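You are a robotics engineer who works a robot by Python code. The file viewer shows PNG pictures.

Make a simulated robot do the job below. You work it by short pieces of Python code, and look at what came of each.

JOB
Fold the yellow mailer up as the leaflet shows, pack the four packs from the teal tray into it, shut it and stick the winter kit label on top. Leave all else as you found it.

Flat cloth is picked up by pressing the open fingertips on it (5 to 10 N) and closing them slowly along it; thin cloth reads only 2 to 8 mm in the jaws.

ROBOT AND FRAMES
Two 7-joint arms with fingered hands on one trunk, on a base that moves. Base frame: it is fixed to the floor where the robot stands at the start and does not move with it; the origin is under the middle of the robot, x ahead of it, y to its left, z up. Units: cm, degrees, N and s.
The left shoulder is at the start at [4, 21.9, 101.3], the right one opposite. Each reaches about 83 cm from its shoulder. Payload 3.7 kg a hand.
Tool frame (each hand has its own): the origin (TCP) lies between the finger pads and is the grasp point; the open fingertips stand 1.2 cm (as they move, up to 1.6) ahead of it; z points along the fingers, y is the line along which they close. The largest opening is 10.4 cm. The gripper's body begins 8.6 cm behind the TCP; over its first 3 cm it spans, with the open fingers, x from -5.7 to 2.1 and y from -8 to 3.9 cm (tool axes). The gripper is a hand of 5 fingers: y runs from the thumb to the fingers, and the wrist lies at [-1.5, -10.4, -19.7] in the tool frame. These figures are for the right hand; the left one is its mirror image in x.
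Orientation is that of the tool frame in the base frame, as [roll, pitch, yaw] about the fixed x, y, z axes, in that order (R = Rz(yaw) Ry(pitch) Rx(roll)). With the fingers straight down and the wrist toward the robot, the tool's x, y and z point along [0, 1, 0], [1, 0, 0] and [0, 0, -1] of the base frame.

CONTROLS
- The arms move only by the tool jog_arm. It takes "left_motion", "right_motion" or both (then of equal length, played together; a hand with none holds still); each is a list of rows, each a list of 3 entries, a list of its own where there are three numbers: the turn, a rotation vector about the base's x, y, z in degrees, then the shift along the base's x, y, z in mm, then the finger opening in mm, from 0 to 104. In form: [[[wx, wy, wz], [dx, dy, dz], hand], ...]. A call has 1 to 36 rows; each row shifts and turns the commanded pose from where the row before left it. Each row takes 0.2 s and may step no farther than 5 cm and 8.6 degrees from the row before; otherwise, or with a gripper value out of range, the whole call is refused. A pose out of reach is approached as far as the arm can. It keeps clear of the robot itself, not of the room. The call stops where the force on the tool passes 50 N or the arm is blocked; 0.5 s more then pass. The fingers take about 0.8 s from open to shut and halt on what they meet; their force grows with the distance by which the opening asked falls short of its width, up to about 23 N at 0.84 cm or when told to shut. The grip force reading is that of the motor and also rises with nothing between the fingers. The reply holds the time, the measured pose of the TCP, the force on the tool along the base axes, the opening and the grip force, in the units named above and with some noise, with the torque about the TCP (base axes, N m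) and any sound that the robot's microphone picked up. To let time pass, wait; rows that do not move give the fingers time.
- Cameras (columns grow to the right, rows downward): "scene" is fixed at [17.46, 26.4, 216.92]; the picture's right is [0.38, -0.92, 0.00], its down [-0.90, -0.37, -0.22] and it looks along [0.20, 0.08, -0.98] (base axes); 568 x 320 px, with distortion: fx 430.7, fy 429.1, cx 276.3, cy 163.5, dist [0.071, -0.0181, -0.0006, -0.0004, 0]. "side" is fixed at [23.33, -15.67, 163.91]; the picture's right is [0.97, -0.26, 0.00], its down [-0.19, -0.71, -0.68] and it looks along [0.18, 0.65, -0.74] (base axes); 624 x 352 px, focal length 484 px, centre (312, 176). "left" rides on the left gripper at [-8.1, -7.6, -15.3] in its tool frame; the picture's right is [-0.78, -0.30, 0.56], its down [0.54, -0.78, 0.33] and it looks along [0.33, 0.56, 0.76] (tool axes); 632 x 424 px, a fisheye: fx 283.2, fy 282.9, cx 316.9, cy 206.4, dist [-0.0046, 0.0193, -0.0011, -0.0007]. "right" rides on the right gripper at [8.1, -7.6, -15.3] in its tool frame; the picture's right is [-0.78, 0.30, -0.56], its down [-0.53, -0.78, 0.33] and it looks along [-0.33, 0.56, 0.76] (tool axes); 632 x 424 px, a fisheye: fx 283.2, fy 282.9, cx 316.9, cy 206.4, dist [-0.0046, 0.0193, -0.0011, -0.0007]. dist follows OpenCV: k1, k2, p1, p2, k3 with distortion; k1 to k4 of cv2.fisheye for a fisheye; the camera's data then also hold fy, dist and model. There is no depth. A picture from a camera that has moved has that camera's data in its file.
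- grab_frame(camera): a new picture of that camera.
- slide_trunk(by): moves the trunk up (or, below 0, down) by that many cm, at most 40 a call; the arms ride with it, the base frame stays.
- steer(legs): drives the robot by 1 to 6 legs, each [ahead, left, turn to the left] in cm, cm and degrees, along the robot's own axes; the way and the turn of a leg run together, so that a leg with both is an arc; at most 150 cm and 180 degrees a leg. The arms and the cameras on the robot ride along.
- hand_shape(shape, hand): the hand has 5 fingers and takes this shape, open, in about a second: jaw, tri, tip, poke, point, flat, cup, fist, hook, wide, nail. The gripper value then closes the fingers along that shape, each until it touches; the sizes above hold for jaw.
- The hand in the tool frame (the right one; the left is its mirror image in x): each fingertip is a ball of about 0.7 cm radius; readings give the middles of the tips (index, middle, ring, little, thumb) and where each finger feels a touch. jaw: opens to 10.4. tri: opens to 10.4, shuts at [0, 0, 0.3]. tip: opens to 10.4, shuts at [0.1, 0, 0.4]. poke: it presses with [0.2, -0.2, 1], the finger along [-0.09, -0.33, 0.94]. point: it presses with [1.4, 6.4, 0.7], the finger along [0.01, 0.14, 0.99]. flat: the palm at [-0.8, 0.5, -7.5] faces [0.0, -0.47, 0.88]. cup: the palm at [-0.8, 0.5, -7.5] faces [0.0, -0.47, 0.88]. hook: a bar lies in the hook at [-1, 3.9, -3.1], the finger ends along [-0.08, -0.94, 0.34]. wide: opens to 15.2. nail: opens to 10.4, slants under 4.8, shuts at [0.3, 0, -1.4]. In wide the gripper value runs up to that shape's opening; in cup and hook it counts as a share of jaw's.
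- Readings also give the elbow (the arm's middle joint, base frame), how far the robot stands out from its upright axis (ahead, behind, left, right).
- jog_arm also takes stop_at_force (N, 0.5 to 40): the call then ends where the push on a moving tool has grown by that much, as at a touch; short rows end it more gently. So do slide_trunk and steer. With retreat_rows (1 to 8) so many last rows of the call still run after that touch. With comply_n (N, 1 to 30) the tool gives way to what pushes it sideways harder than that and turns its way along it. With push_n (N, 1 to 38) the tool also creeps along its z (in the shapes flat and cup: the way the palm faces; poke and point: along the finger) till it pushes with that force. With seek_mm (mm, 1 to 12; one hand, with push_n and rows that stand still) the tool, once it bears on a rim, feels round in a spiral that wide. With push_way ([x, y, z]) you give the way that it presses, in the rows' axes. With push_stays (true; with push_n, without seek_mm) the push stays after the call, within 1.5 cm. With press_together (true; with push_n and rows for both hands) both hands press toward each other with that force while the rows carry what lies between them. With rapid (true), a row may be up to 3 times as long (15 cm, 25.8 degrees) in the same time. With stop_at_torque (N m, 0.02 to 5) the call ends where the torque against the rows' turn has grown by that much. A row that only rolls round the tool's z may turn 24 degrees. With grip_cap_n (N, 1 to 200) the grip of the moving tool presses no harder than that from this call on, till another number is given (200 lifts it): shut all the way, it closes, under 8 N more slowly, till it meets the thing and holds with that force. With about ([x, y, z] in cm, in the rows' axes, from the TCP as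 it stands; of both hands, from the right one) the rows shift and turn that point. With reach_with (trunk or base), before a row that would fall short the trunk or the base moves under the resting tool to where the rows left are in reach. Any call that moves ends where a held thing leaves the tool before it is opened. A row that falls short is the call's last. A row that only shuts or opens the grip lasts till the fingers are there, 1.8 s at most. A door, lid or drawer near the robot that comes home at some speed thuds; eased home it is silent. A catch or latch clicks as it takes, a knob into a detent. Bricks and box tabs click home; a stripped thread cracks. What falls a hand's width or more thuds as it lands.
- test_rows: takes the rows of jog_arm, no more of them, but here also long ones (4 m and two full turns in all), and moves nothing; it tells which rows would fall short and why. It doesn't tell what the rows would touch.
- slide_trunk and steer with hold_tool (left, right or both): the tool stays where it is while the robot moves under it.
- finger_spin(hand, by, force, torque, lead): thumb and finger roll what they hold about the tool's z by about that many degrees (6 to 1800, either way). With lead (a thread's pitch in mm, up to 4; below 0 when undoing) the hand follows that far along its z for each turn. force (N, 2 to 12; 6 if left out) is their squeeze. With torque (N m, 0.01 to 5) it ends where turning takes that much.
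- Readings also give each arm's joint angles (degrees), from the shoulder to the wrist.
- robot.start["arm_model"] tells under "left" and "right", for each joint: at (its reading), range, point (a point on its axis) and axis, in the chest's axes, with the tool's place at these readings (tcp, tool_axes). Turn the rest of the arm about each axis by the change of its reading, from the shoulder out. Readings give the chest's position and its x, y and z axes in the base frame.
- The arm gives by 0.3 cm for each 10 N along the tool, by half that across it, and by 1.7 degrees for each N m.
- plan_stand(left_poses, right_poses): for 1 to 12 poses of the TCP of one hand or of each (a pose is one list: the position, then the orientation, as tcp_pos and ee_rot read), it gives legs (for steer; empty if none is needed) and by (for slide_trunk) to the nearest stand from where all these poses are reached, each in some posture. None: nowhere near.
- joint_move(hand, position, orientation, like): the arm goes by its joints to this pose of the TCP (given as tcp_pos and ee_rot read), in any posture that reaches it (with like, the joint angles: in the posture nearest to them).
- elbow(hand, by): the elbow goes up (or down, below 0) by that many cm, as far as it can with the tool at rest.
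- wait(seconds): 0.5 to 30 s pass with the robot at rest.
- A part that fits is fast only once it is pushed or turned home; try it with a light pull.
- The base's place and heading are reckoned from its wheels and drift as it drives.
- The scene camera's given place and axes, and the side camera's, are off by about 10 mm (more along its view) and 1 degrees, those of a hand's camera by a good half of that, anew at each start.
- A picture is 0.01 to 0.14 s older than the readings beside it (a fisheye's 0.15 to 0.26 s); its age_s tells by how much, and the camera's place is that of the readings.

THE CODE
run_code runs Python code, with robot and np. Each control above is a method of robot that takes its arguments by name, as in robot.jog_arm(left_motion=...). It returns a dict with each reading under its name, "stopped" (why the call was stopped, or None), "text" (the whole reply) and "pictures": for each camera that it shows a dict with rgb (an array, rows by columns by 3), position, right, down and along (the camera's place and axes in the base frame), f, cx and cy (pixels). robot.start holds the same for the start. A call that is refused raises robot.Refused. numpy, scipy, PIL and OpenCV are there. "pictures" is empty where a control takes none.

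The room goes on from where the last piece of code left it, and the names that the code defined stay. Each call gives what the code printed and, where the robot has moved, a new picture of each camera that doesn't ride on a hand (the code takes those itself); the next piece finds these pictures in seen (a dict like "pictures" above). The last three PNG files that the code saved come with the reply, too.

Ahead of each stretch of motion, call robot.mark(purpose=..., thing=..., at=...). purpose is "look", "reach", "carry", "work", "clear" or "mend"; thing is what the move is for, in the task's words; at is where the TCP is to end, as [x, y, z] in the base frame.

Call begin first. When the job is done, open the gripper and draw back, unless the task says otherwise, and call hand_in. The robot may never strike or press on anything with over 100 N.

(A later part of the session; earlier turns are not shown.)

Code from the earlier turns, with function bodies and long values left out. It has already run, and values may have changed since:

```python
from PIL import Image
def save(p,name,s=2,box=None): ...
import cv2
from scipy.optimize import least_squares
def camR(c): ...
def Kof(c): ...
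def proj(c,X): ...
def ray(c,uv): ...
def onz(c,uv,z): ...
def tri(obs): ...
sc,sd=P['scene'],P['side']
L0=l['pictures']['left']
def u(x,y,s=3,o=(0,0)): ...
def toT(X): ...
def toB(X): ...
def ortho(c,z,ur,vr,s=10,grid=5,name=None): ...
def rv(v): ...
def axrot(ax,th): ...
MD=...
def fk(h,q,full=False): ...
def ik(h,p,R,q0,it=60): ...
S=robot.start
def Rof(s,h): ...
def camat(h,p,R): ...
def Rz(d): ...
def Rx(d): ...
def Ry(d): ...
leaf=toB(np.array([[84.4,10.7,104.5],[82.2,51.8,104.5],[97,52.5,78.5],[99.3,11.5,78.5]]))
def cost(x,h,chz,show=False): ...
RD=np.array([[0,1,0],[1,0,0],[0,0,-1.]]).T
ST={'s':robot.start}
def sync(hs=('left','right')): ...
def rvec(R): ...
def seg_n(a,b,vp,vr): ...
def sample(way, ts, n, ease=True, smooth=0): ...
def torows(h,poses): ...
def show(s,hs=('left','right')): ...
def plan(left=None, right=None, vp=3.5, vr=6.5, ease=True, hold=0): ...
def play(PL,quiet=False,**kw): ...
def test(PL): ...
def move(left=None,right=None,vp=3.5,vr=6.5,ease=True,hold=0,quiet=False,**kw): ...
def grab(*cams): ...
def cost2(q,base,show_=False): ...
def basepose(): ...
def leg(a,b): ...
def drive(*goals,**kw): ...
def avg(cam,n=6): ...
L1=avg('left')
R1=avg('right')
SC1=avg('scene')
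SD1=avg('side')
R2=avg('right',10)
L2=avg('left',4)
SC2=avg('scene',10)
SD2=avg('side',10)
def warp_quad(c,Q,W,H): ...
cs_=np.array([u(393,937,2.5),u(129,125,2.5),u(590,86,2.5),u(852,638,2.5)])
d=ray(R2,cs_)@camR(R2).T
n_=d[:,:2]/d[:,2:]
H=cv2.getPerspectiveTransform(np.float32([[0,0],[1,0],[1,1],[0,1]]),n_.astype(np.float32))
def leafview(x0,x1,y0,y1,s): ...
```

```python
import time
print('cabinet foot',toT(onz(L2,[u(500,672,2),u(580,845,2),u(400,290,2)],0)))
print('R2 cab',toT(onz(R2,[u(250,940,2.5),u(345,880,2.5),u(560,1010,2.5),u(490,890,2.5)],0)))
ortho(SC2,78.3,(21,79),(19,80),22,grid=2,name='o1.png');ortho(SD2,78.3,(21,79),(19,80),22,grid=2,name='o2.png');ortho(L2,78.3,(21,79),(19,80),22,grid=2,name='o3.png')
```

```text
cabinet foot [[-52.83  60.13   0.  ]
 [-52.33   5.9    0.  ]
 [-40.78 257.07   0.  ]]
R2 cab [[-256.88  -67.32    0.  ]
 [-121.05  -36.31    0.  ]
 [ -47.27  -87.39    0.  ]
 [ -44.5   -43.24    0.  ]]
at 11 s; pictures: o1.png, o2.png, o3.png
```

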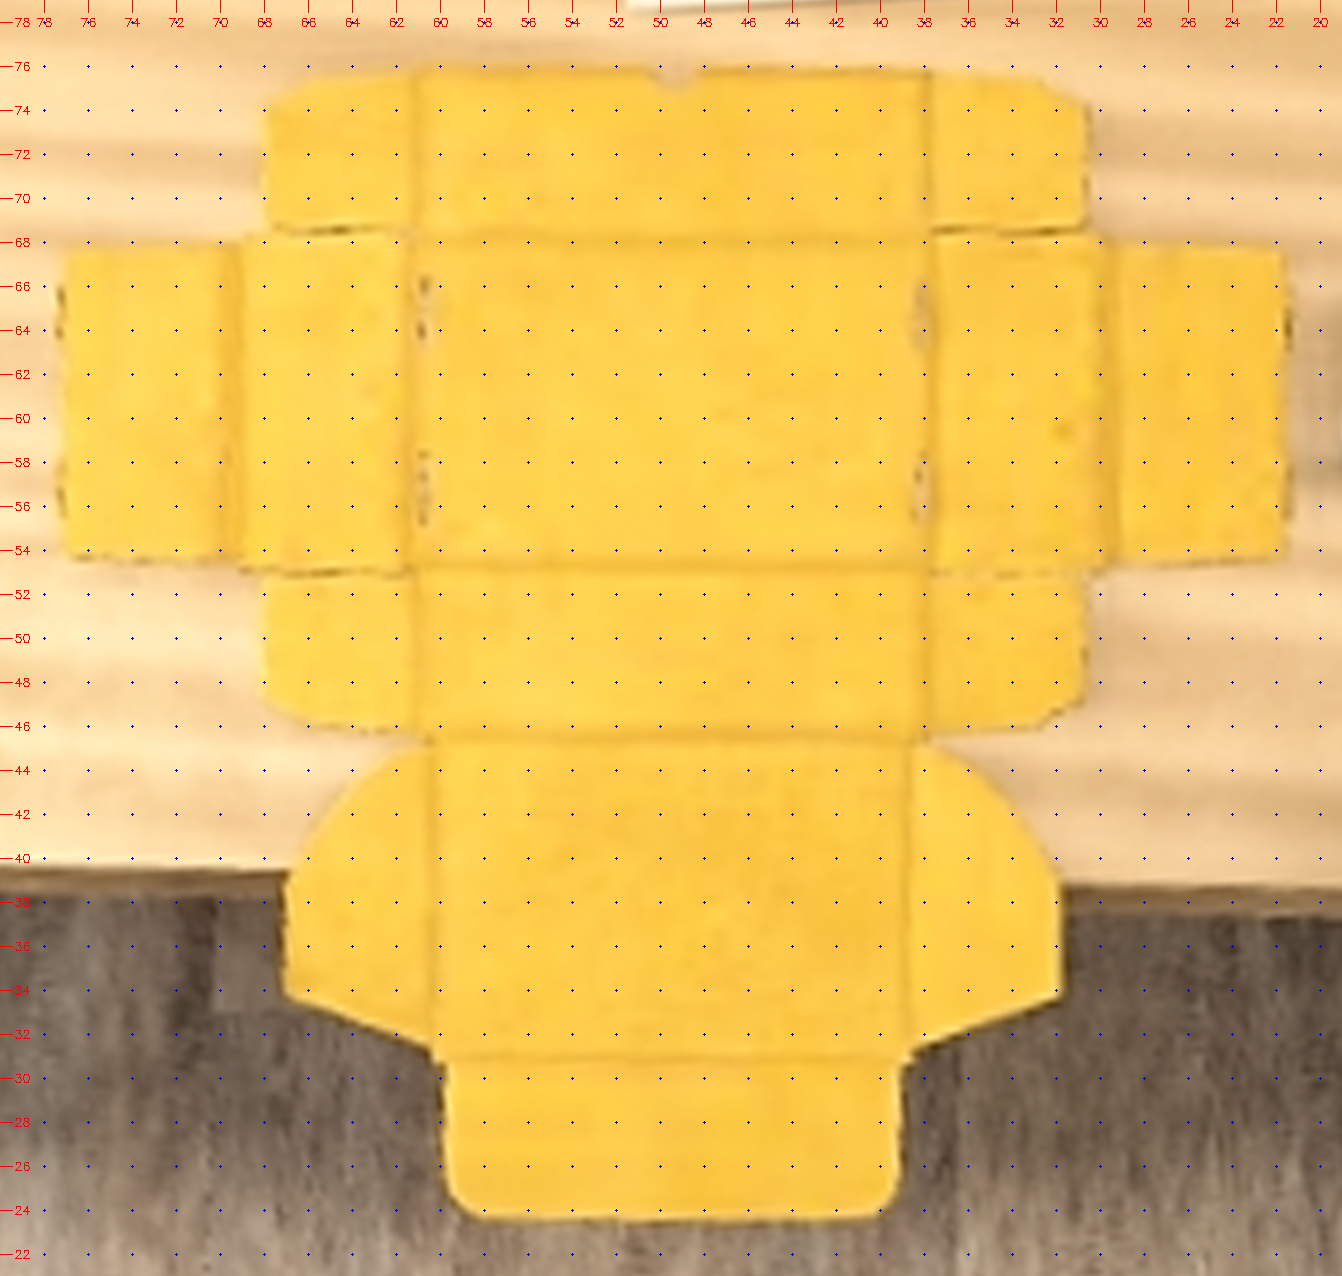

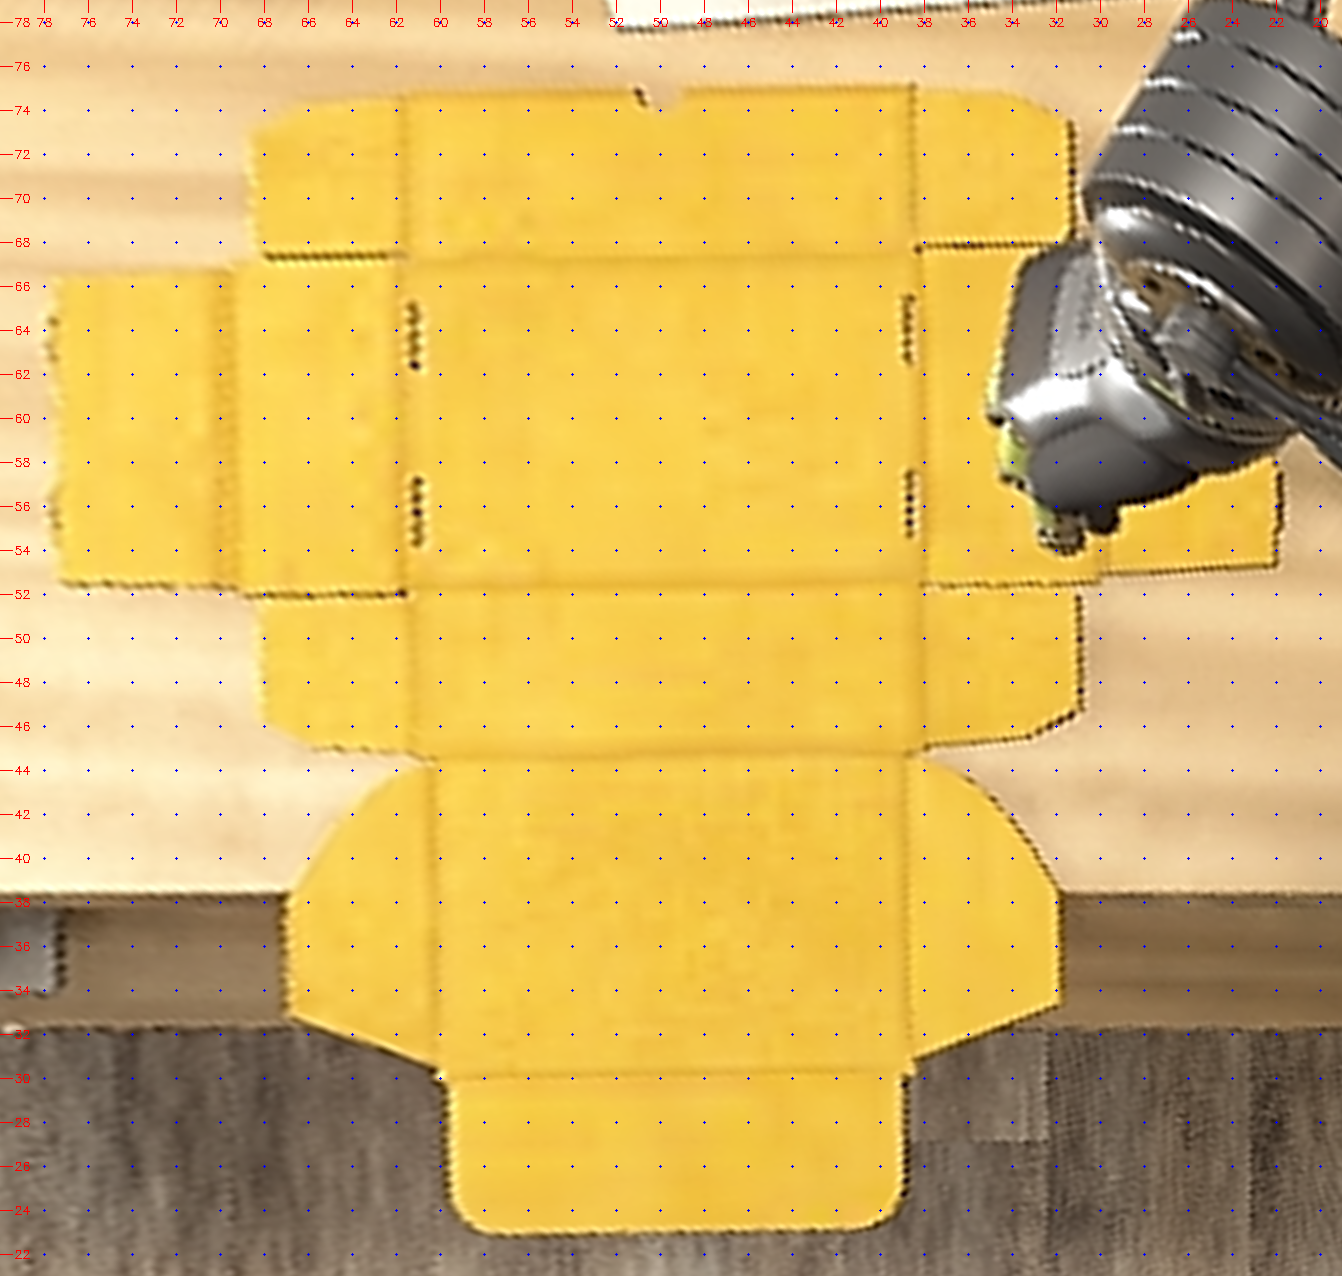

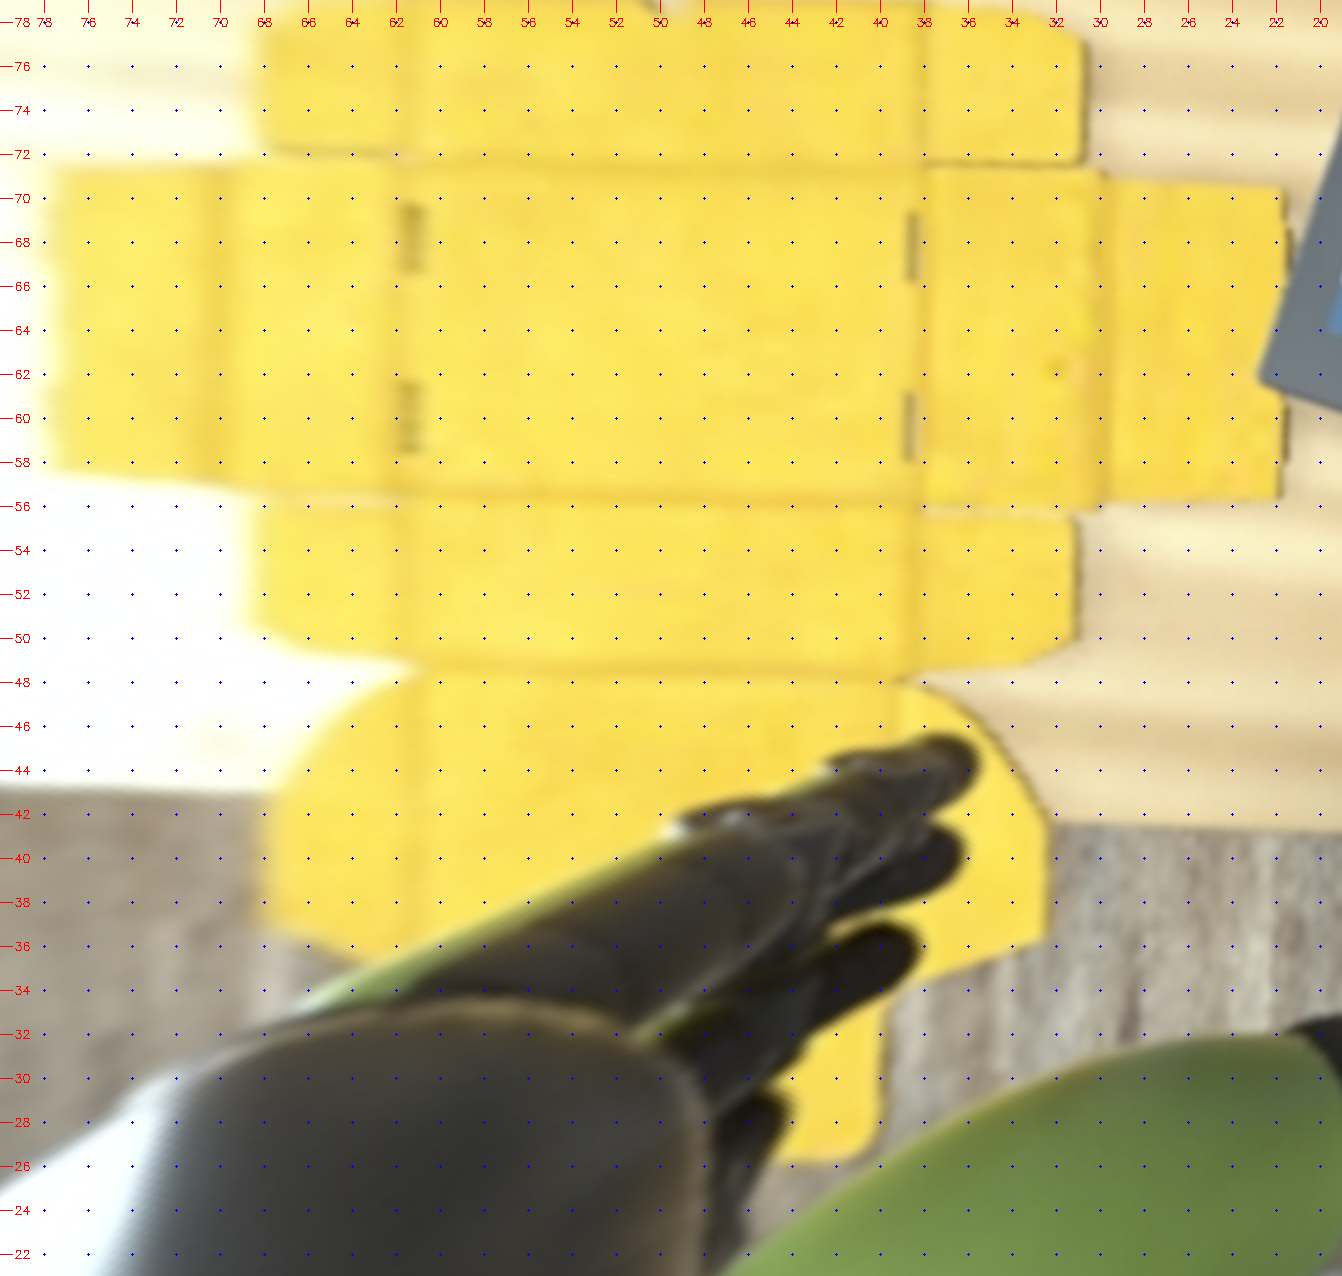

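```python
S2=ST['s']
def tipsB(s,h): return np.array(s[h+'_fingertips'])@Rof(s,h).T+s[h+'_tcp_pos']
def overlay(c,pts,box,s,lines=()):
    im=np.array(Image.fromarray(c['rgb']).crop(box).resize((int((box[2]-box[0])*s),int((box[3]-box[1])*s)),Image.LANCZOS))
    f=lambda X:((proj(c,X)+.5-box[:2])*s-.5)
    if len(pts):
        for p in f(pts): cv2.circle(im,(int(p[0]),int(p[1])),3,(255,0,0),-1)
    for L in lines:
        L=np.array(L);D=np.vstack([np.linspace(L[i],L[i+1],6) for i in range(len(L)-1)]);cv2.polylines(im,[f(D).astype(np.int32)],False,(0,0,255),1,cv2.LINE_AA)
    return im
pl=np.array(S['left_tcp_pos']);Rl=Rof(S,'left')
g=[]
for y in range(-15,11,5): g.append([pl+Rl@[0,y,z] for z in (-25,0)])
for z in range(-25,1,5): g.append([pl+Rl@[0,y,z] for y in (-15,10)])
Image.fromarray(overlay(sd,tipsB(S,'left'),(185,35,345,185),8,g)).save('a.png')
Image.fromarray(overlay(L0,tipsB(S,'left'),(0,130,400,424),3.5)).save('b.png')
Image.fromarray(np.hstack([overlay(sc,tipsB(S,'left'),(175,125,275,225),8),overlay(SD2,[],(520,10,620,110),8)])).save('c.png')
print(tipsB(S,'left'))
```

```text
[[ 42.68  45.39 100.14]
 [ 42.78  47.15  99.97]
 [ 42.84  48.93 100.38]
 [ 42.54  50.42 102.21]
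 [ 30.98  46.08 100.21]]
at 11 s; pictures: a.png, b.png, c.png
```

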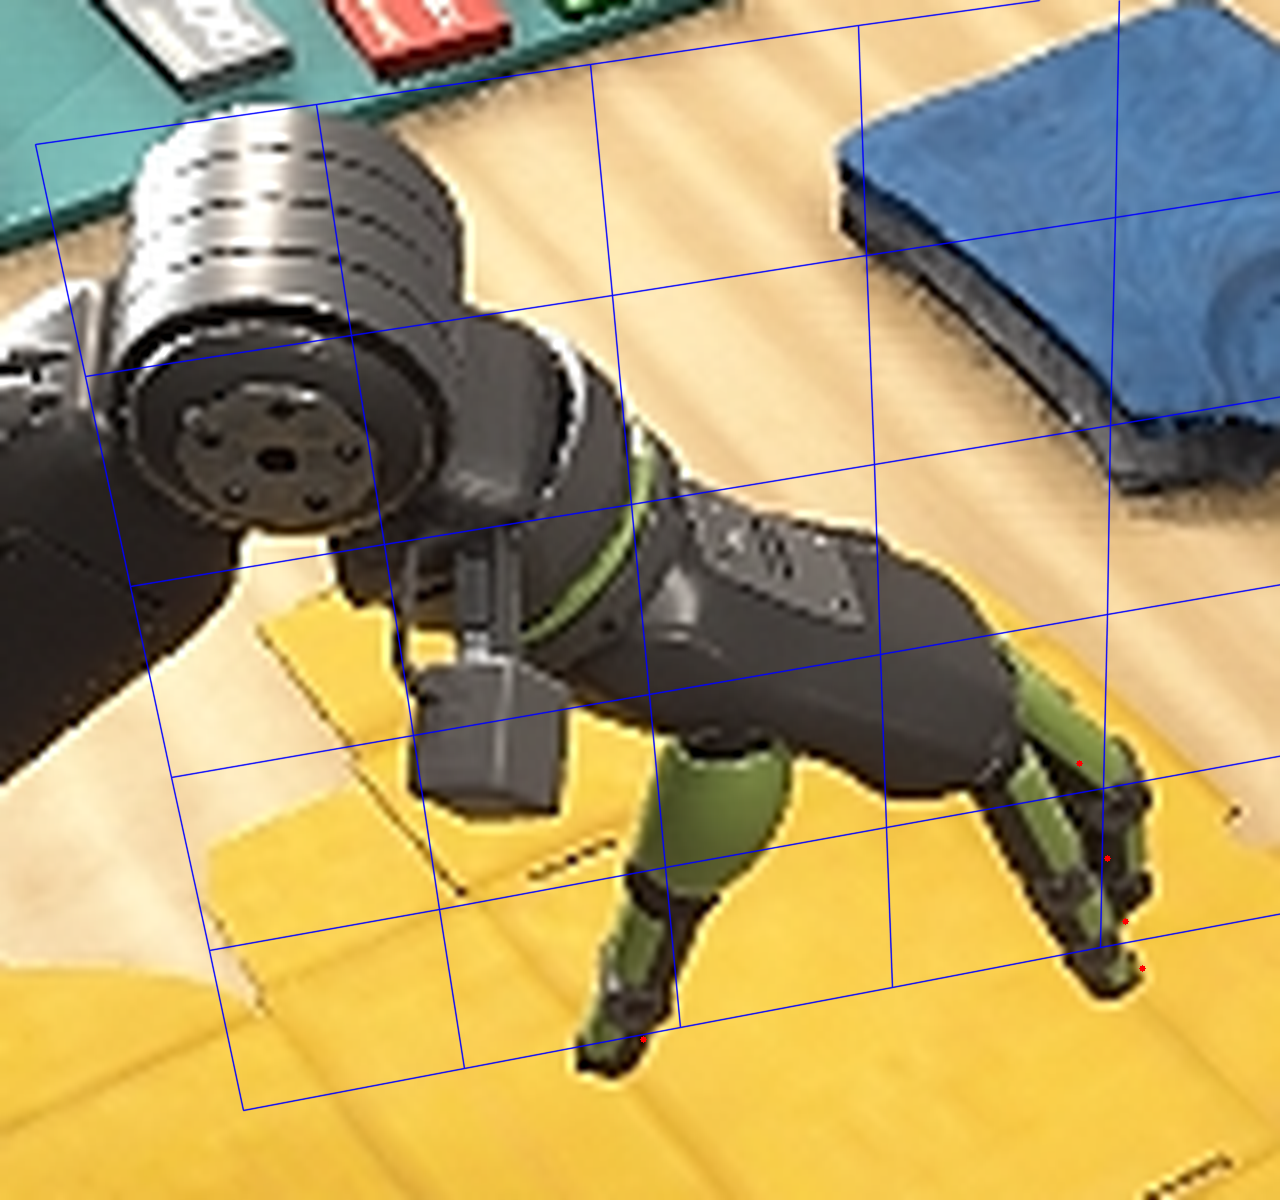

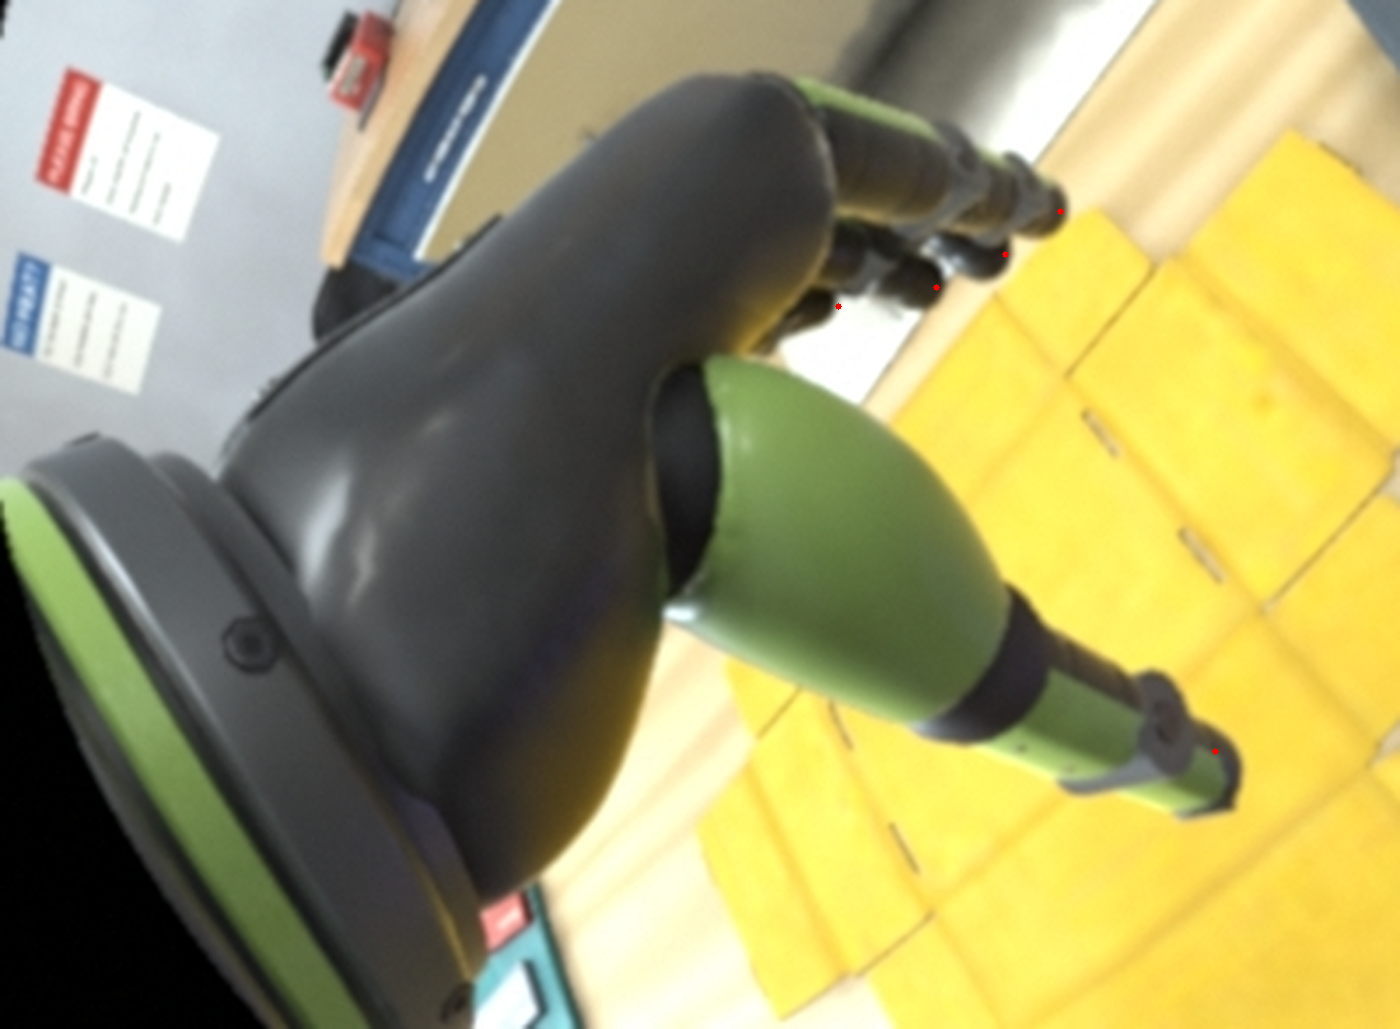

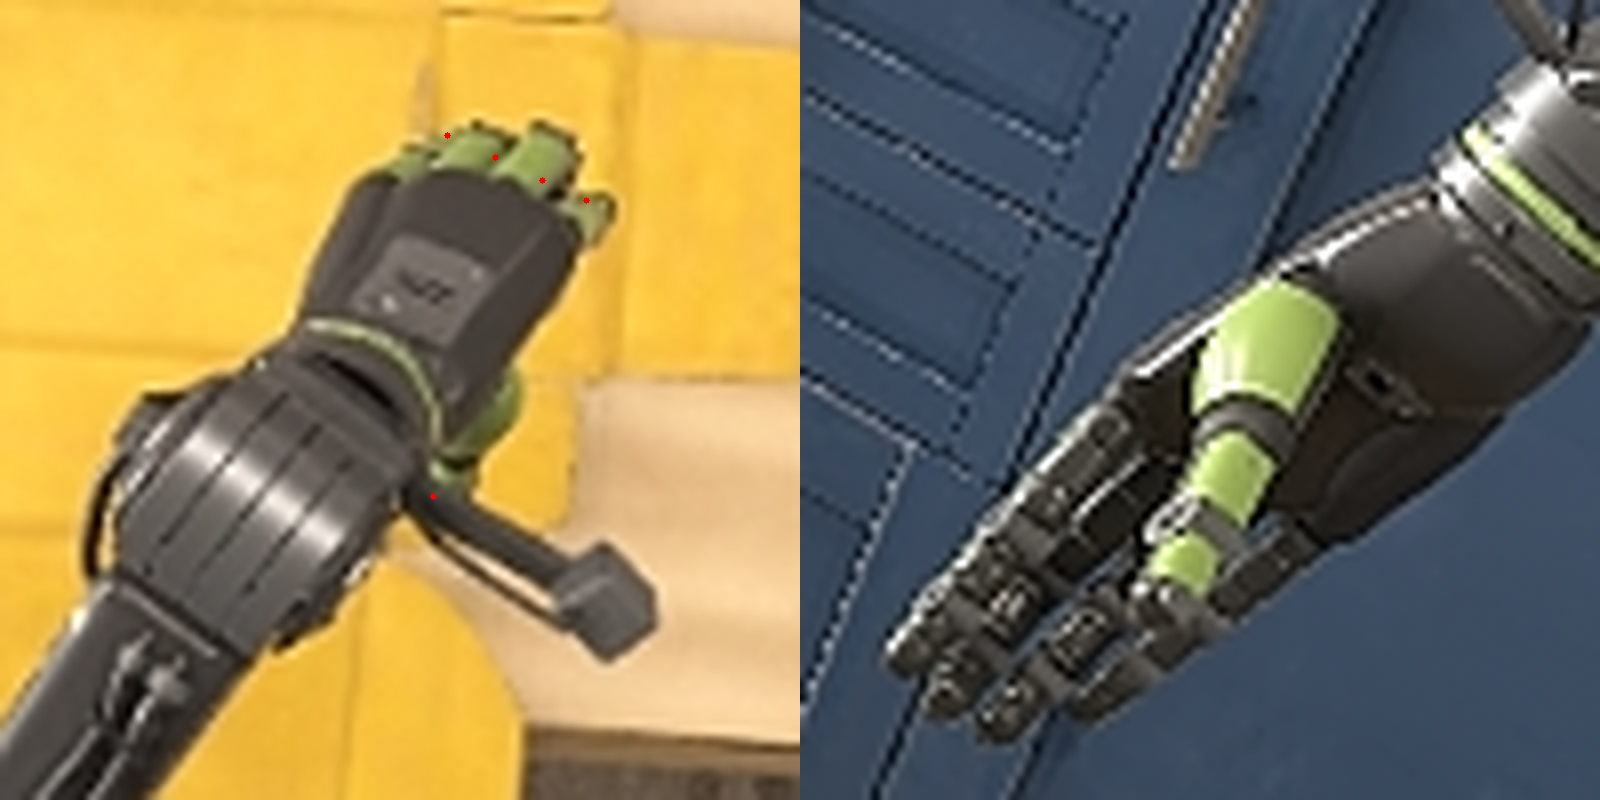

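```python
def HR(yaw,pitch=0,roll=0):
    # hand orientation in the working frame: yaw = pointing direction, pitch>0 lifts the fingers forward, roll about the pointing direction
    return Rz(yaw)@Rx(roll)@Ry(-pitch)@RD
def ikpath(h,poses,base,chz,q0=None,verbose=True,every=1):
    Rb=Rz(base[2]);o=np.array([base[0],base[1],chz]);q=np.array(MD[h]['at'] if q0 is None else q0,float);out=[]
    mid=MD[h]['rng'].mean(1);half=np.ptp(MD[h]['rng'],axis=1)/2;sg=1 if h=='left' else -1
    for i,(p,R) in enumerate(poses):
        pl=Rb.T@(np.array(p)-o);Rl=Rb.T@R;qp=q.copy()
        def f(x):
            pc,Rc,pts,_=fk(h,x,True)
            return np.r_[(pc-pl)*3,rvec(Rl@Rc.T)*60,(x-qp)/120,np.maximum(0,np.abs(x-mid)-half+20)/15,(pts[3,2]+8)/25,max(0,24-sg*pts[3,1])/4]
        r_=least_squares(f,np.clip(q,MD[h]['rng'][:,0]+1.1,MD[h]['rng'][:,1]-1.1),bounds=(MD[h]['rng'][:,0]+1,MD[h]['rng'][:,1]-1),xtol=1e-4,ftol=1e-4)
        q=r_.x;pc,Rc,pts,_=fk(h,q,True);e=(np.linalg.norm(pc-pl),np.degrees(np.linalg.norm(rvec(Rl@Rc.T))))
        out.append((q.copy(),e,pts@Rb.T+o))
        if verbose and i%every==0: print(i,q.round(),'err %.1f %.1f'%e,'elbow',(Rb@pts[3]+o).round())
    return out
for h,sg in (('right',1),('left',-1)):
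  for chz in (101,115):
    print(h,chz)
    ys=[0,40,80,115,85,55,25,-5,-35,-65]
    cs=[61,61,61,61,50,47,46,46,46,46]
    ikpath(h,[([c,52,78],HR(sg*y)) for y,c in zip(ys,cs)],(2,52,0),chz)
```

```text
right 101
0 [  80.   13.  -82.   80. -134.   79. -112.] err 0.0 0.0 elbow [37. 25. 96.]
1 [  87.   20.  -92.   77. -105.   52. -158.] err 0.0 0.1 elbow [36. 21. 99.]
2 [ 111.   16. -132.   89.  -90.   13. -171.] err 2.9 21.2 elbow [ 35.  23. 111.]
3 [  96.   -0. -146.   30. -163.  -77. -111.] err 1.0 15.7 elbow [ 38.  31. 103.]
4 [ 120.   12. -146.   93. -163.  -24.  -94.] err 0.8 6.3 elbow [ 34.  24. 115.]
5 [ 101.   30. -109.  109. -106.   41. -147.] err 0.0 0.0 elbow [ 34.  16. 106.]
6 [  83.   28.  -89.  117. -130.   75. -111.] err 0.0 0.0 elbow [35. 17. 98.]
7 [  85.   18.  -91.  114. -132.   96.  -81.] err 0.0 0.0 elbow [37. 22. 98.]
8 [  99.    6. -105.  104. -112.   99.  -48.] err 0.0 0.0 elbow [ 37.  28. 106.]
9 [ 100.   -2. -107.   89.  -96.  106.  -27.] err 0.0 0.1 elbow [ 37.  33. 106.]
right 115
0 [  74.   10.  -99.   71. -139.   61. -102.] err 0.0 0.0 elbow [ 36.  26. 106.]
1 [  81.   15. -110.   67. -106.   31. -154.] err 0.0 0.0 elbow [ 37.  24. 110.]
2 [  91.    4. -146.   51. -163.  -34.  -99.] err 0.5 7.5 elbow [ 38.  29. 114.]
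3 [  82.   -0. -146.   28. -163.  -64. -122.] err 1.5 17.4 elbow [ 37.  31. 109.]
4 [ 100.   10. -146.   83. -163.  -18. -104.] err 0.3 3.7 elbow [ 37.  26. 119.]
5 [  93.   21. -128.  100. -133.   24. -124.] err 0.0 0.0 elbow [ 36.  20. 115.]
6 [  83.   22. -116.  108. -148.   56.  -93.] err 0.0 0.0 elbow [ 36.  20. 110.]
7 [  79.   14. -111.  105. -144.   81.  -69.] err 0.0 0.0 elbow [ 36.  24. 108.]
8 [  76.    5. -108.   95. -134.   97.  -49.] err 0.0 0.0 elbow [ 37.  29. 107.]
9 [  76.   -2. -106.   80. -120.  106.  -29.] err 0.0 0.1 elbow [ 36.  33. 107.]
left 101
0 [ 63.   7. -55.  81.  25. -91.  52.] err 0.0 0.0 elbow [35. 76. 88.]
1 [ 66.  15. -57.  77.  54. -72.  11.] err 0.0 0.0 elbow [35. 81. 90.]
2 [ 70.   9. -51.  55.  79. -78. -45.] err 0.0 0.0 elbow [36. 77. 91.]
3 [ 85.  -5. -73.  14. 108. -91. -96.] err 0.6 1.8 elbow [37. 69. 99.]
4 [ 72.  27. -71.  90.  91. -68. -28.] err 0.0 0.0 elbow [34. 86. 93.]
5 [ 70.  31. -72. 110.  64. -67.  20.] err 0.0 0.0 elbow [33. 88. 92.]
6 [ 70.  27. -75. 117.  45. -84.  60.] err 0.0 0.0 elbow [34. 86. 92.]
7 [ 83.  19. -90. 114.  47. -97.  98.] err 0.0 0.0 elbow [36. 82. 98.]
8 [  99.    7. -105.  104.   68.  -99.  132.] err 0.0 0.0 elbow [ 37.  76. 106.]
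9 [  99.   -1. -107.   90.   83. -107.  153.] err 0.0 0.1 elbow [ 37.  71. 106.]
left 115
0 [ 52.   7. -62.  71.  18. -73.  56.] err 0.0 0.0 elbow [32. 76. 96.]
1 [ 62.  16. -75.  68.  56. -49.  12.] err 0.0 0.0 elbow [ 34.  81. 101.]
2 [ 65.   7. -67.  41.  91. -61. -59.] err 0.0 0.0 elbow [ 35.  76. 102.]
3 [  73.   -7.  -75.   10.  107.  -79. -105.] err 1.6 4.9 elbow [ 36.  68. 106.]
4 [ 68.  25. -89.  80.  95. -47. -39.] err 0.0 0.0 elbow [ 33.  85. 104.]
5 [ 64.  31. -90. 101.  52. -47.  23.] err 0.0 0.0 elbow [ 31.  88. 103.]
6 [ 66.  27. -96. 108.  29. -65.  70.] err 0.0 0.0 elbow [ 32.  86. 103.]
7 [  70.   17. -101.  105.   30.  -86.  102.] err 0.0 0.0 elbow [ 35.  81. 104.]
8 [  75.    6. -107.   95.   45.  -98.  131.] err 0.0 0.0 elbow [ 36.  75. 107.]
9 [  75.   -2. -105.   81.   60. -106.  151.] err 0.0 0.1 elbow [ 36.  71. 107.]
at 11 s; pictures: none, as the robot has not moved
```

```python
# ---- blank model, box frame: X toward the front wall, z up from the underside
D=dict(hx=7.5,hy=11.9,wh=7.75,wy=11.65,ly=10.8,ll=14.55,tl=7.35,ty=10.35,so=7.75,sd=0.6,si=7.5,t=0.2)
def T4(R=np.eye(3),t=(0,0,0)):
    M=np.eye(4);M[:3,:3]=R;M[:3,3]=t;return M
def child(M,o,dirdeg,ang): return M@T4(Rz(dirdeg),(o[0],o[1],0))@T4(Ry(-ang))   # local x runs outward from the crease
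def rect(l,w,w2=None): w2=w if w2 is None else w2;return np.array([[0,-w],[l,-w2],[l,w2],[0,w]],float)
def ccw(p):
    p=np.array(p,float);return p if np.sum(p[:,0]*np.roll(p[:,1],-1)-p[:,1]*np.roll(p[:,0],-1))>0 else p[::-1]
ANG0=dict(front=0,back=0,lid=0,tuck=0,**{k+s:0 for k in('fe','be','side','roll','wing') for s in 'PM'})
def panels(pose,A):
    A={**ANG0,**A};B=T4(Rz(pose[2]),(pose[0],pose[1],pose[3]+0.1));o={}
    o['base']=(B,ccw([[-D['hx'],-D['hy']],[D['hx'],-D['hy']],[D['hx'],D['hy']],[-D['hx'],D['hy']]]))
    F=child(B,(D['hx'],0),0,A['front']);K=child(B,(-D['hx'],0),180,A['back']);o['front']=(F,rect(D['wh'],D['wy']));o['back']=(K,rect(D['wh'],D['wy']))
    Ld=child(K,(D['wh'],0),0,A['lid']);o['lid']=(Ld,rect(D['ll'],D['ly']))
    t,w=D['tl'],D['ty'];o['tuck']=(child(Ld,(D['ll'],0),0,A['tuck']),ccw([[0,-w],[t-1.8,-w],[t-.5,-w+.55],[t,-w+1.8],[t,w-1.8],[t-.5,w-.55],[t-1.8,w],[0,w]]))
    ear=np.array([[0,.3],[7,.3],[7,6.1],[4.9,7.2],[0,7.55]]);wing=np.array([[0,.15],[1.2,.45],[3,1.5],[5.2,3.9],[6.8,6.7],[6.85,11.7],[0,14.25]])
    for s,sg in(('P',1),('M',-1)):
        o['fe'+s]=(child(F,(0,sg*D['wy']),90*sg,A['fe'+s]),ccw(ear*[1,-sg]))
        o['be'+s]=(child(K,(0,-sg*D['wy']),-90*sg,A['be'+s]),ccw(ear*[1,sg]))
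        o['wing'+s]=(child(Ld,(0,-sg*D['ly']),-90*sg,A['wing'+s]),ccw(wing*[1,sg]))
        O=child(B,(0,sg*D['hy']),90*sg,A['side'+s]);o['side'+s]=(O,rect(D['so'],7.6))
        Mi=child(O,(D['so'],0),0,A['roll'+s]/2);o['top'+s]=(Mi,rect(D['sd'],7.25))
        o['inner'+s]=(child(Mi,(D['sd'],0),0,A['roll'+s]/2),rect(D['si'],7.25,7.05))
    return o
def poly3(pn): M,p=pn;return np.c_[p,np.zeros(len(p))]@M[:3,:3].T+M[:3,3]
def pdist(pn,X):
    M,p=pn;Y=(X-M[:3,3])@M[:3,:3];a_=p;b_=np.roll(p,-1,0);e=b_-a_;w=Y[:,None,:2]-a_
    t=np.clip((w*e).sum(2)/(e*e).sum(1),0,1);d=np.linalg.norm(w-t[...,None]*e,axis=2).min(1)
    ins=((e[:,0]*w[...,1]-e[:,1]*w[...,0])>=0).all(1);d[ins]=0
    return np.hypot(d,Y[:,2])-0.1
# ---- hand model (right hand, tool frame)
MCP=np.array([[1.0,2.0,-7.0],[-1.1,2.4,-7.4],[-3.0,2.1,-7.4],[-4.7,1.4,-7.6],[0.3,-2.3,-8.2]]);FL=[8.5,9.3,8.9,7.6,9.3]
TIP={'open':np.array([[.6,5.85,.28],[-1.1,5.9,.42],[-2.8,5.95,0],[-4.3,5.7,-1.9],[0,-5.9,.2]]),'shut':np.array([[.6,.7,.4],[-1.1,.7,.4],[-2.7,.8,0],[-4.2,1,-1.2],[0,-.8,.3]]),
 'flat':np.array([[1.3,9.6,-2.6],[-1.1,10.6,-2.2],[-3.3,10,-2.6],[-5.3,8.2,-3.7],[4.2,3.5,-3.5]]),'wide':np.array([[.6,8.2,-1.4],[-1.1,8.3,-1.3],[-2.8,8.3,-1.6],[-4.3,7.3,-3],[0,-8.3,-1.3]])}
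def tipsof(shape,g):
    if shape=='jaw': f=g/104;return TIP['shut']*(1-f)+TIP['open']*f
    return TIP[shape]
def handspheres(h,shape,g):
    tp=tipsof(shape,g);S_=[];N=[]
    def cap(n,a_,b_,r0,r1):
        k=max(2,int(np.linalg.norm(np.subtract(b_,a_))/(0.6*min(r0,r1)))+1)
        for f in np.linspace(0,1,k): S_.append([*(np.array(a_)*(1-f)+np.array(b_)*f),r0*(1-f)+r1*f]);N.append(n)
    for i,n in enumerate(['index','middle','ring','little','thumb']):
        m,t=MCP[i],tp[i];d=t-m;L=np.linalg.norm(d);b_=np.sqrt(max((FL[i]/2)**2-(L/2)**2,0.01))*0.85
        o=np.cross([1,0,0],d)*(-1 if i<4 else 1);o/=np.linalg.norm(o);pip=m+d*.48+o*b_;dip=m+d*.78+o*b_*.65
        cap(n+'1',m,pip,*((1.0,.9) if i<4 else (1.7,1.15)));cap(n+'2',pip,dip,.9 if i<4 else 1.,.8);cap(n+'3',dip,t,.78,.7)
    for x in(.6,-1.1,-2.7,-4.2): cap('palm',[x*.8-.3,-3.4,-10.6],[x,1.9 if x>-4 else 1.2,-7.9],2.1,1.6)
    cap('wrist',[-1.5,-5,-12.5],[-1.5,-8,-16.5],3.3,3.5);cap('wrist',[-2.5,-10.4,-19.7],[-.5,-10.4,-19.7],4.8,4.8)
    cap('cam',[8.6,-8.5,-16.5],[8.3,-8,-15.9],2.2,2.2);cap('cam',[2,-8,-16.5],[8,-8.5,-16.5],1,1)
    S_=np.array(S_)
    if h=='left':S_[:,0]*=-1
    return S_,np.array(N)
def handW(h,p,R,shape,g,arm=None):
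    S_,N=handspheres(h,shape,g);X=S_[:,:3]@R.T+p;r=S_[:,3]
    if arm is not None:
        A_=np.vstack([np.linspace(arm[3],arm[5],10),np.linspace(arm[1],arm[3],10)]);X=np.vstack([X,A_]);r=np.r_[r,np.linspace(5,4,10),np.full(10,5.2)];N=np.r_[N,['forearm']*10,['upper']*10]
    return X,r,N
Z0=78.1;EDGE=38.7
def clear(HW,PN,thr=1.0,other=None):
    X,r,N=HW;o=[]
    for k,pn in PN.items():
        d=pdist(pn,X)-r;i=d.argmin()
        if d[i]<thr:o.append('%s~%s %.1f'%(N[i],k,d[i]))
    du=np.maximum(EDGE-X[:,0],0);dz=np.maximum(X[:,2]-Z0,0)+np.maximum(Z0-8-X[:,2],0);d=np.hypot(du,dz)-r;i=d.argmin()
    if d[i]<thr:o.append('%s~TABLE %.1f'%(N[i],d[i]))
    if other is not None:
        d=np.linalg.norm(X[:,None]-other[0][None],axis=2)-r[:,None]-other[1][None];i,j=np.unravel_index(d.argmin(),d.shape)
        if d[i,j]<3:o.append('%s~OTHER.%s %.1f'%(N[i],other[2][j],d[i,j]))
    return o
def tcp_for(h,tool_pt,target,R):
    q=np.array(tool_pt,float)*([-1,1,1] if h=='left' else 1);return np.array(target,float)-R@q
BOX=(60.4,49.7,0,Z0);BASE=(2,66,0);CHZ=110
HL=(np.array([62.5,64,Z0+1.2]),HR(-85))
o=ikpath('left',[(np.array([39,112,109]),HR(0)),(np.array([52,85,95]),HR(-45)),HL],BASE,CHZ);HWL=handW('left',*HL,'jaw',104,o[-1][2])
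way=[([22,31,75],45,40,0),([33.5,46,75.3],45,40,0),([35,47,81],42,33,12),([40,48,83.3],38,22,26),([46,49,83.5],32,10,45),([52.2,49.5,83.8],28,3,90),([55.2,49.5,84],25,0,115)]
poses=[(tcp_for('right',TIP['flat'][1],t,HR(y,b)),HR(y,b)) for t,y,b,_ in way]
o=ikpath('right',poses,BASE,CHZ,q0=[10,50,0,120,20,30,50])
for (p,R),w,oo in zip(poses,way,o):
    PN=panels(BOX,dict(back=w[3]));print(w[3],clear(handW('right',p,R,'flat',104,oo[2]),PN,other=HWL),'| L',clear(HWL,{k:v for k,v in PN.items() if k not in('base','sideP','topP','innerP')},2))
```

```text
0 [  9.  85.  34. 108.  88. -97.  16.] err 0.0 0.0 elbow [  8. 119. 109.]
1 [ 53.  40. -27. 105.  69. -93.  -3.] err 0.0 0.0 elbow [ 27. 107.  97.]
2 [ 74.   3. -73.  33. 100. -66. -64.] err 0.1 0.2 elbow [ 37.  87. 102.]
0 [-46.  80. -41.  84.  37.  75.   1.] err 0.0 0.0 elbow [  2.  13. 104.]
1 [-27.  71. -41. 106.  38.  38.  -3.] err 0.0 0.0 elbow [ 2. 14. 99.]
2 [-30.  88. -39. 126.  72.  33. -28.] err 0.0 0.0 elbow [  6.  12. 107.]
3 [-31.  95. -24. 137. 126.  22. -66.] err 0.0 0.1 elbow [  8.  12. 111.]
4 [-51. 132.   1. 139. 152.  37. -51.] err 0.0 0.1 elbow [ 24.  20. 122.]
5 [-48. 146.   6. 130. 163.  27. -40.] err 0.2 1.7 elbow [ 27.  26. 126.]
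6 [-48. 146.   8. 124. 163.  19. -36.] err 0.8 5.4 elbow [ 27.  26. 126.]
0 [] | L ['ring3~front 1.6', 'middle3~TABLE 0.1']
0 [] | L ['ring3~front 1.6', 'middle3~TABLE 0.1']
12 ['ring3~lid -0.0', 'palm~tuck 0.7', 'little1~wingM 0.8'] | L ['ring3~front 1.6', 'middle3~TABLE 0.1']
26 ['little3~lid -0.3', 'palm~tuck 0.9', 'palm~wingM 0.7'] | L ['ring3~front 1.6', 'middle3~TABLE 0.1']
45 ['ring3~back 0.0', 'little3~lid -0.4'] | L ['ring3~front 1.6', 'middle3~TABLE 0.1']
90 ['ring3~back -0.6', 'little3~lid 0.4'] | L ['ring3~front 1.6', 'cam~wingP 1.7', 'middle3~TABLE 0.1']
115 ['ring3~back -0.6', 'ring3~lid 0.2'] | L ['ring3~front 1.6', 'wrist~wingP 0.9', 'middle3~TABLE 0.1']
at 11 s; pictures: none, as the robot has not moved
```

```python
def postures(h,pose,base,chz,n=14):
    res=[]
    for t in range(n):
        rs=np.random.RandomState(t);q0=np.array([30,35,-20,90,0,0,0])+rs.randn(7)*[40,20,40,20,90,60,90];q0=np.clip(q0,MD[h]['rng'][:,0]+5,MD[h]['rng'][:,1]-5)
        o=ikpath(h,[pose]*4,base,chz,q0,False)[-1]
        if o[1][0]<.3 and o[1][1]<2 and not any(np.abs(o[0]-r_[0]).max()<25 for r_ in res): res.append(o)
    return res
BASE=(4,66,0);CHZ=110
for ys in ((20,20,20,20,20,20,20),(35,35,35,32,30,28,25)):
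    poses=[(tcp_for('right',TIP['flat'][1],w[0],HR(y,w[2])),HR(y,w[2])) for w,y in zip(way,ys)]
    for o in postures('right',poses[1],BASE,CHZ):
        if abs(o[0][4])>110: continue
        print('---',ys[0]);ikpath('right',poses,BASE,CHZ,o[0],every=2)
```

```text
--- 20
0 [-46.  76. -56.  97.  64.  81. -22.] err 0.0 0.0 elbow [  2.  14. 103.]
2 [-30.  75. -53. 136.  99.  52. -66.] err 0.0 0.0 elbow [  4.  14. 101.]
4 [  95.   72. -146.  143.  163.   48.  -79.] err 2.1 5.9 elbow [ 19.  14. 109.]
6 [ 103.   64. -146.  133.  163.   41.  -69.] err 2.8 20.0 elbow [ 23.  16. 112.]
--- 20
0 [  13.   75. -127.   97. -103.  -95.  153.] err 0.0 0.0 elbow [  9.  14. 100.]
2 [  30.   76. -118.  136.  -77.  -68.  117.] err 0.0 0.0 elbow [ 12.  14. 101.]
4 [  73.   77. -112.  143.    8.  -47.   77.] err 1.8 3.4 elbow [ 16.  13. 107.]
6 [ 73.  65. -90. 131.  44. -60.  57.] err 0.0 0.0 elbow [ 22.  16. 106.]
--- 20
0 [  -3.   77. -109.   97. -107.  -91.  154.] err 0.0 0.0 elbow [  7.  13. 101.]
2 [  13.   77. -100.  136.  -78.  -63.  116.] err 0.0 0.0 elbow [ 10.  13. 101.]
4 [ 53.  78. -90. 143.  12. -48.  71.] err 1.8 3.4 elbow [ 15.  13. 105.]
6 [ 63.  65. -79. 131.  44. -63.  53.] err 0.0 0.0 elbow [ 22.  16. 103.]
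--- 20
0 [138. 104. 119.  97.  65.  82. -22.] err 0.0 0.0 elbow [  2.  13. 103.]
2 [150. 105. 127. 136.  99.  52. -66.] err 0.0 0.0 elbow [  4.  14. 101.]
4 [169.  99. 142. 143. 163.  38. -98.] err 2.4 10.5 elbow [  8.  13. 104.]
6 [ 169.  104.  146.  142.  163.   41. -101.] err 7.0 24.1 elbow [  8.  13. 101.]
--- 20
0 [-54.  -0.  47.  97. -53.  71.  64.] err 0.0 0.0 elbow [-17.  43.  90.]
2 [-59.   2.  15. 136. -96.  30. 102.] err 0.0 0.1 elbow [-18.  42.  92.]
4 [ -13.    2.   13.  143. -151.   89.  159.] err 1.8 3.5 elbow [ 3. 43. 79.]
6 [  12.    4.    2.  131. -163.  107.  168.] err 0.0 0.2 elbow [16. 42. 79.]
--- 20
0 [ -28.   78.  -78.   97. -112.  -85.  156.] err 0.0 0.0 elbow [  4.  13. 102.]
2 [-13.  77. -72. 136. -80. -57. 115.] err 0.0 0.0 elbow [  7.  13. 101.]
4 [ 30.  77. -66. 143.  15. -49.  64.] err 1.8 3.4 elbow [ 13.  13. 103.]
6 [ 53.  63. -67. 131.  44. -66.  49.] err 0.0 0.0 elbow [ 21.  16. 101.]
--- 20
0 [-19.  78. -89.  97.  70.  87. -25.] err 0.0 0.0 elbow [  5.  13. 102.]
2 [ -4.  77. -82. 136. 101.  60. -65.] err 0.0 0.0 elbow [  8.  13. 101.]
4 [  95.   72. -146.  143.  163.   48.  -79.] err 2.1 5.9 elbow [ 19.  14. 109.]
6 [ 103.   64. -146.  133.  163.   41.  -69.] err 2.8 20.0 elbow [ 23.  16. 112.]
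--- 35
0 [  19.   79. -128.   89. -117.  -89.  163.] err 0.0 0.1 elbow [  9.  13. 103.]
2 [  37.   87. -116.  131.  -94.  -45.  135.] err 0.0 0.0 elbow [  9.  12. 107.]
4 [ 63.  84. -99. 143.  16. -38.  61.] err 0.1 0.3 elbow [ 12.  13. 107.]
6 [ 67.  67. -83. 129.  48. -57.  46.] err 0.0 0.0 elbow [ 21.  15. 105.]
--- 35
0 [-43.  80. -55.  89.  51.  79. -11.] err 0.0 0.0 elbow [  4.  13. 104.]
2 [-29.  86. -48. 131.  84.  41. -44.] err 0.0 0.0 elbow [  7.  12. 106.]
4 [-52. 131.  -1. 143. 152.  43. -53.] err 0.1 0.4 elbow [ 26.  20. 121.]
6 [-47. 146.   6. 128. 163.  22. -37.] err 0.7 5.1 elbow [ 29.  26. 127.]
--- 35
0 [-49.  11.  47.  89. -56.  83.  65.] err 0.0 0.0 elbow [-15.  37.  89.]
2 [-49.   5.  27. 131. -89.  53. 101.] err 0.0 0.0 elbow [-15.  40.  88.]
4 [ -13.    7.   17.  143. -141.   91.  154.] err 0.2 0.3 elbow [ 3. 39. 79.]
6 [  12.    7.    4.  129. -156.  106.  166.] err 0.0 0.1 elbow [17. 40. 80.]
--- 35
0 [  19.   80. -127.   89. -118.  -88.  163.] err 0.0 0.1 elbow [  9.  13. 103.]
2 [  36.   87. -116.  131.  -94.  -45.  135.] err 0.0 0.0 elbow [  9.  12. 107.]
4 [ 62.  84. -99. 143.  16. -38.  60.] err 0.1 0.3 elbow [ 12.  13. 107.]
6 [ 67.  67. -83. 129.  48. -57.  46.] err 0.0 0.0 elbow [ 21.  15. 105.]
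--- 35
0 [   9.   81. -115.   89.   60.   86.  -16.] err 0.0 0.0 elbow [  8.  13. 103.]
2 [  24.   87. -104.  131.   86.   45.  -45.] err 0.0 0.0 elbow [  9.  12. 106.]
4 [  97.   80. -146.  143.  163.   39.  -91.] err 1.3 6.6 elbow [ 15.  13. 109.]
6 [ 105.   66. -146.  130.  163.   32.  -72.] err 2.8 19.3 elbow [ 22.  15. 112.]
at 11 s; pictures: none, as the robot has not moved
```

```python
robot.mark(purpose='reach',thing='yellow mailer',at=toB([62,35,95]).tolist())
s=robot.slide_trunk(by=9);ST['s']=s;sync()
drive((9,-30,0))
L3=avg('left',4);R3=avg('right',4)
save(np.hstack([L3['rgb'],R3['rgb']]),'hands.png',1.5)
ortho(L3,78.3,(21,79),(-5,80),14,grid=5,name='o3.png');print(ST['s']['chest position'])
```

```text
[[np.float64(-61.48), np.float64(58.31), np.float64(-78.2)]] -> [  9.46 -30.28   1.9 ]
t 17.4 stopped None
left T [ 44.68  17.15 109.37] err [0. 0. 0.] rot err [0. 0. 0.] F [ 0.32  0.31 -1.  ] w 10.37 ff 0.1 q [ 15.  85.  29. 108.  88. -98.  16.]
right T [ 65.31 -39.05 109.64] err [0. 0. 0.] rot err [0. 0. 0.] F [-0.32 -0.95  0.5 ] w 10.37 ff 0.1 q [ 94.  35. -63.  72. -79.  91. -91.]
  | cut short: leg 1
[18.85, -25.4, 110.07]
at 17 s; pictures: scene, side, hands.png, o3.png
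```

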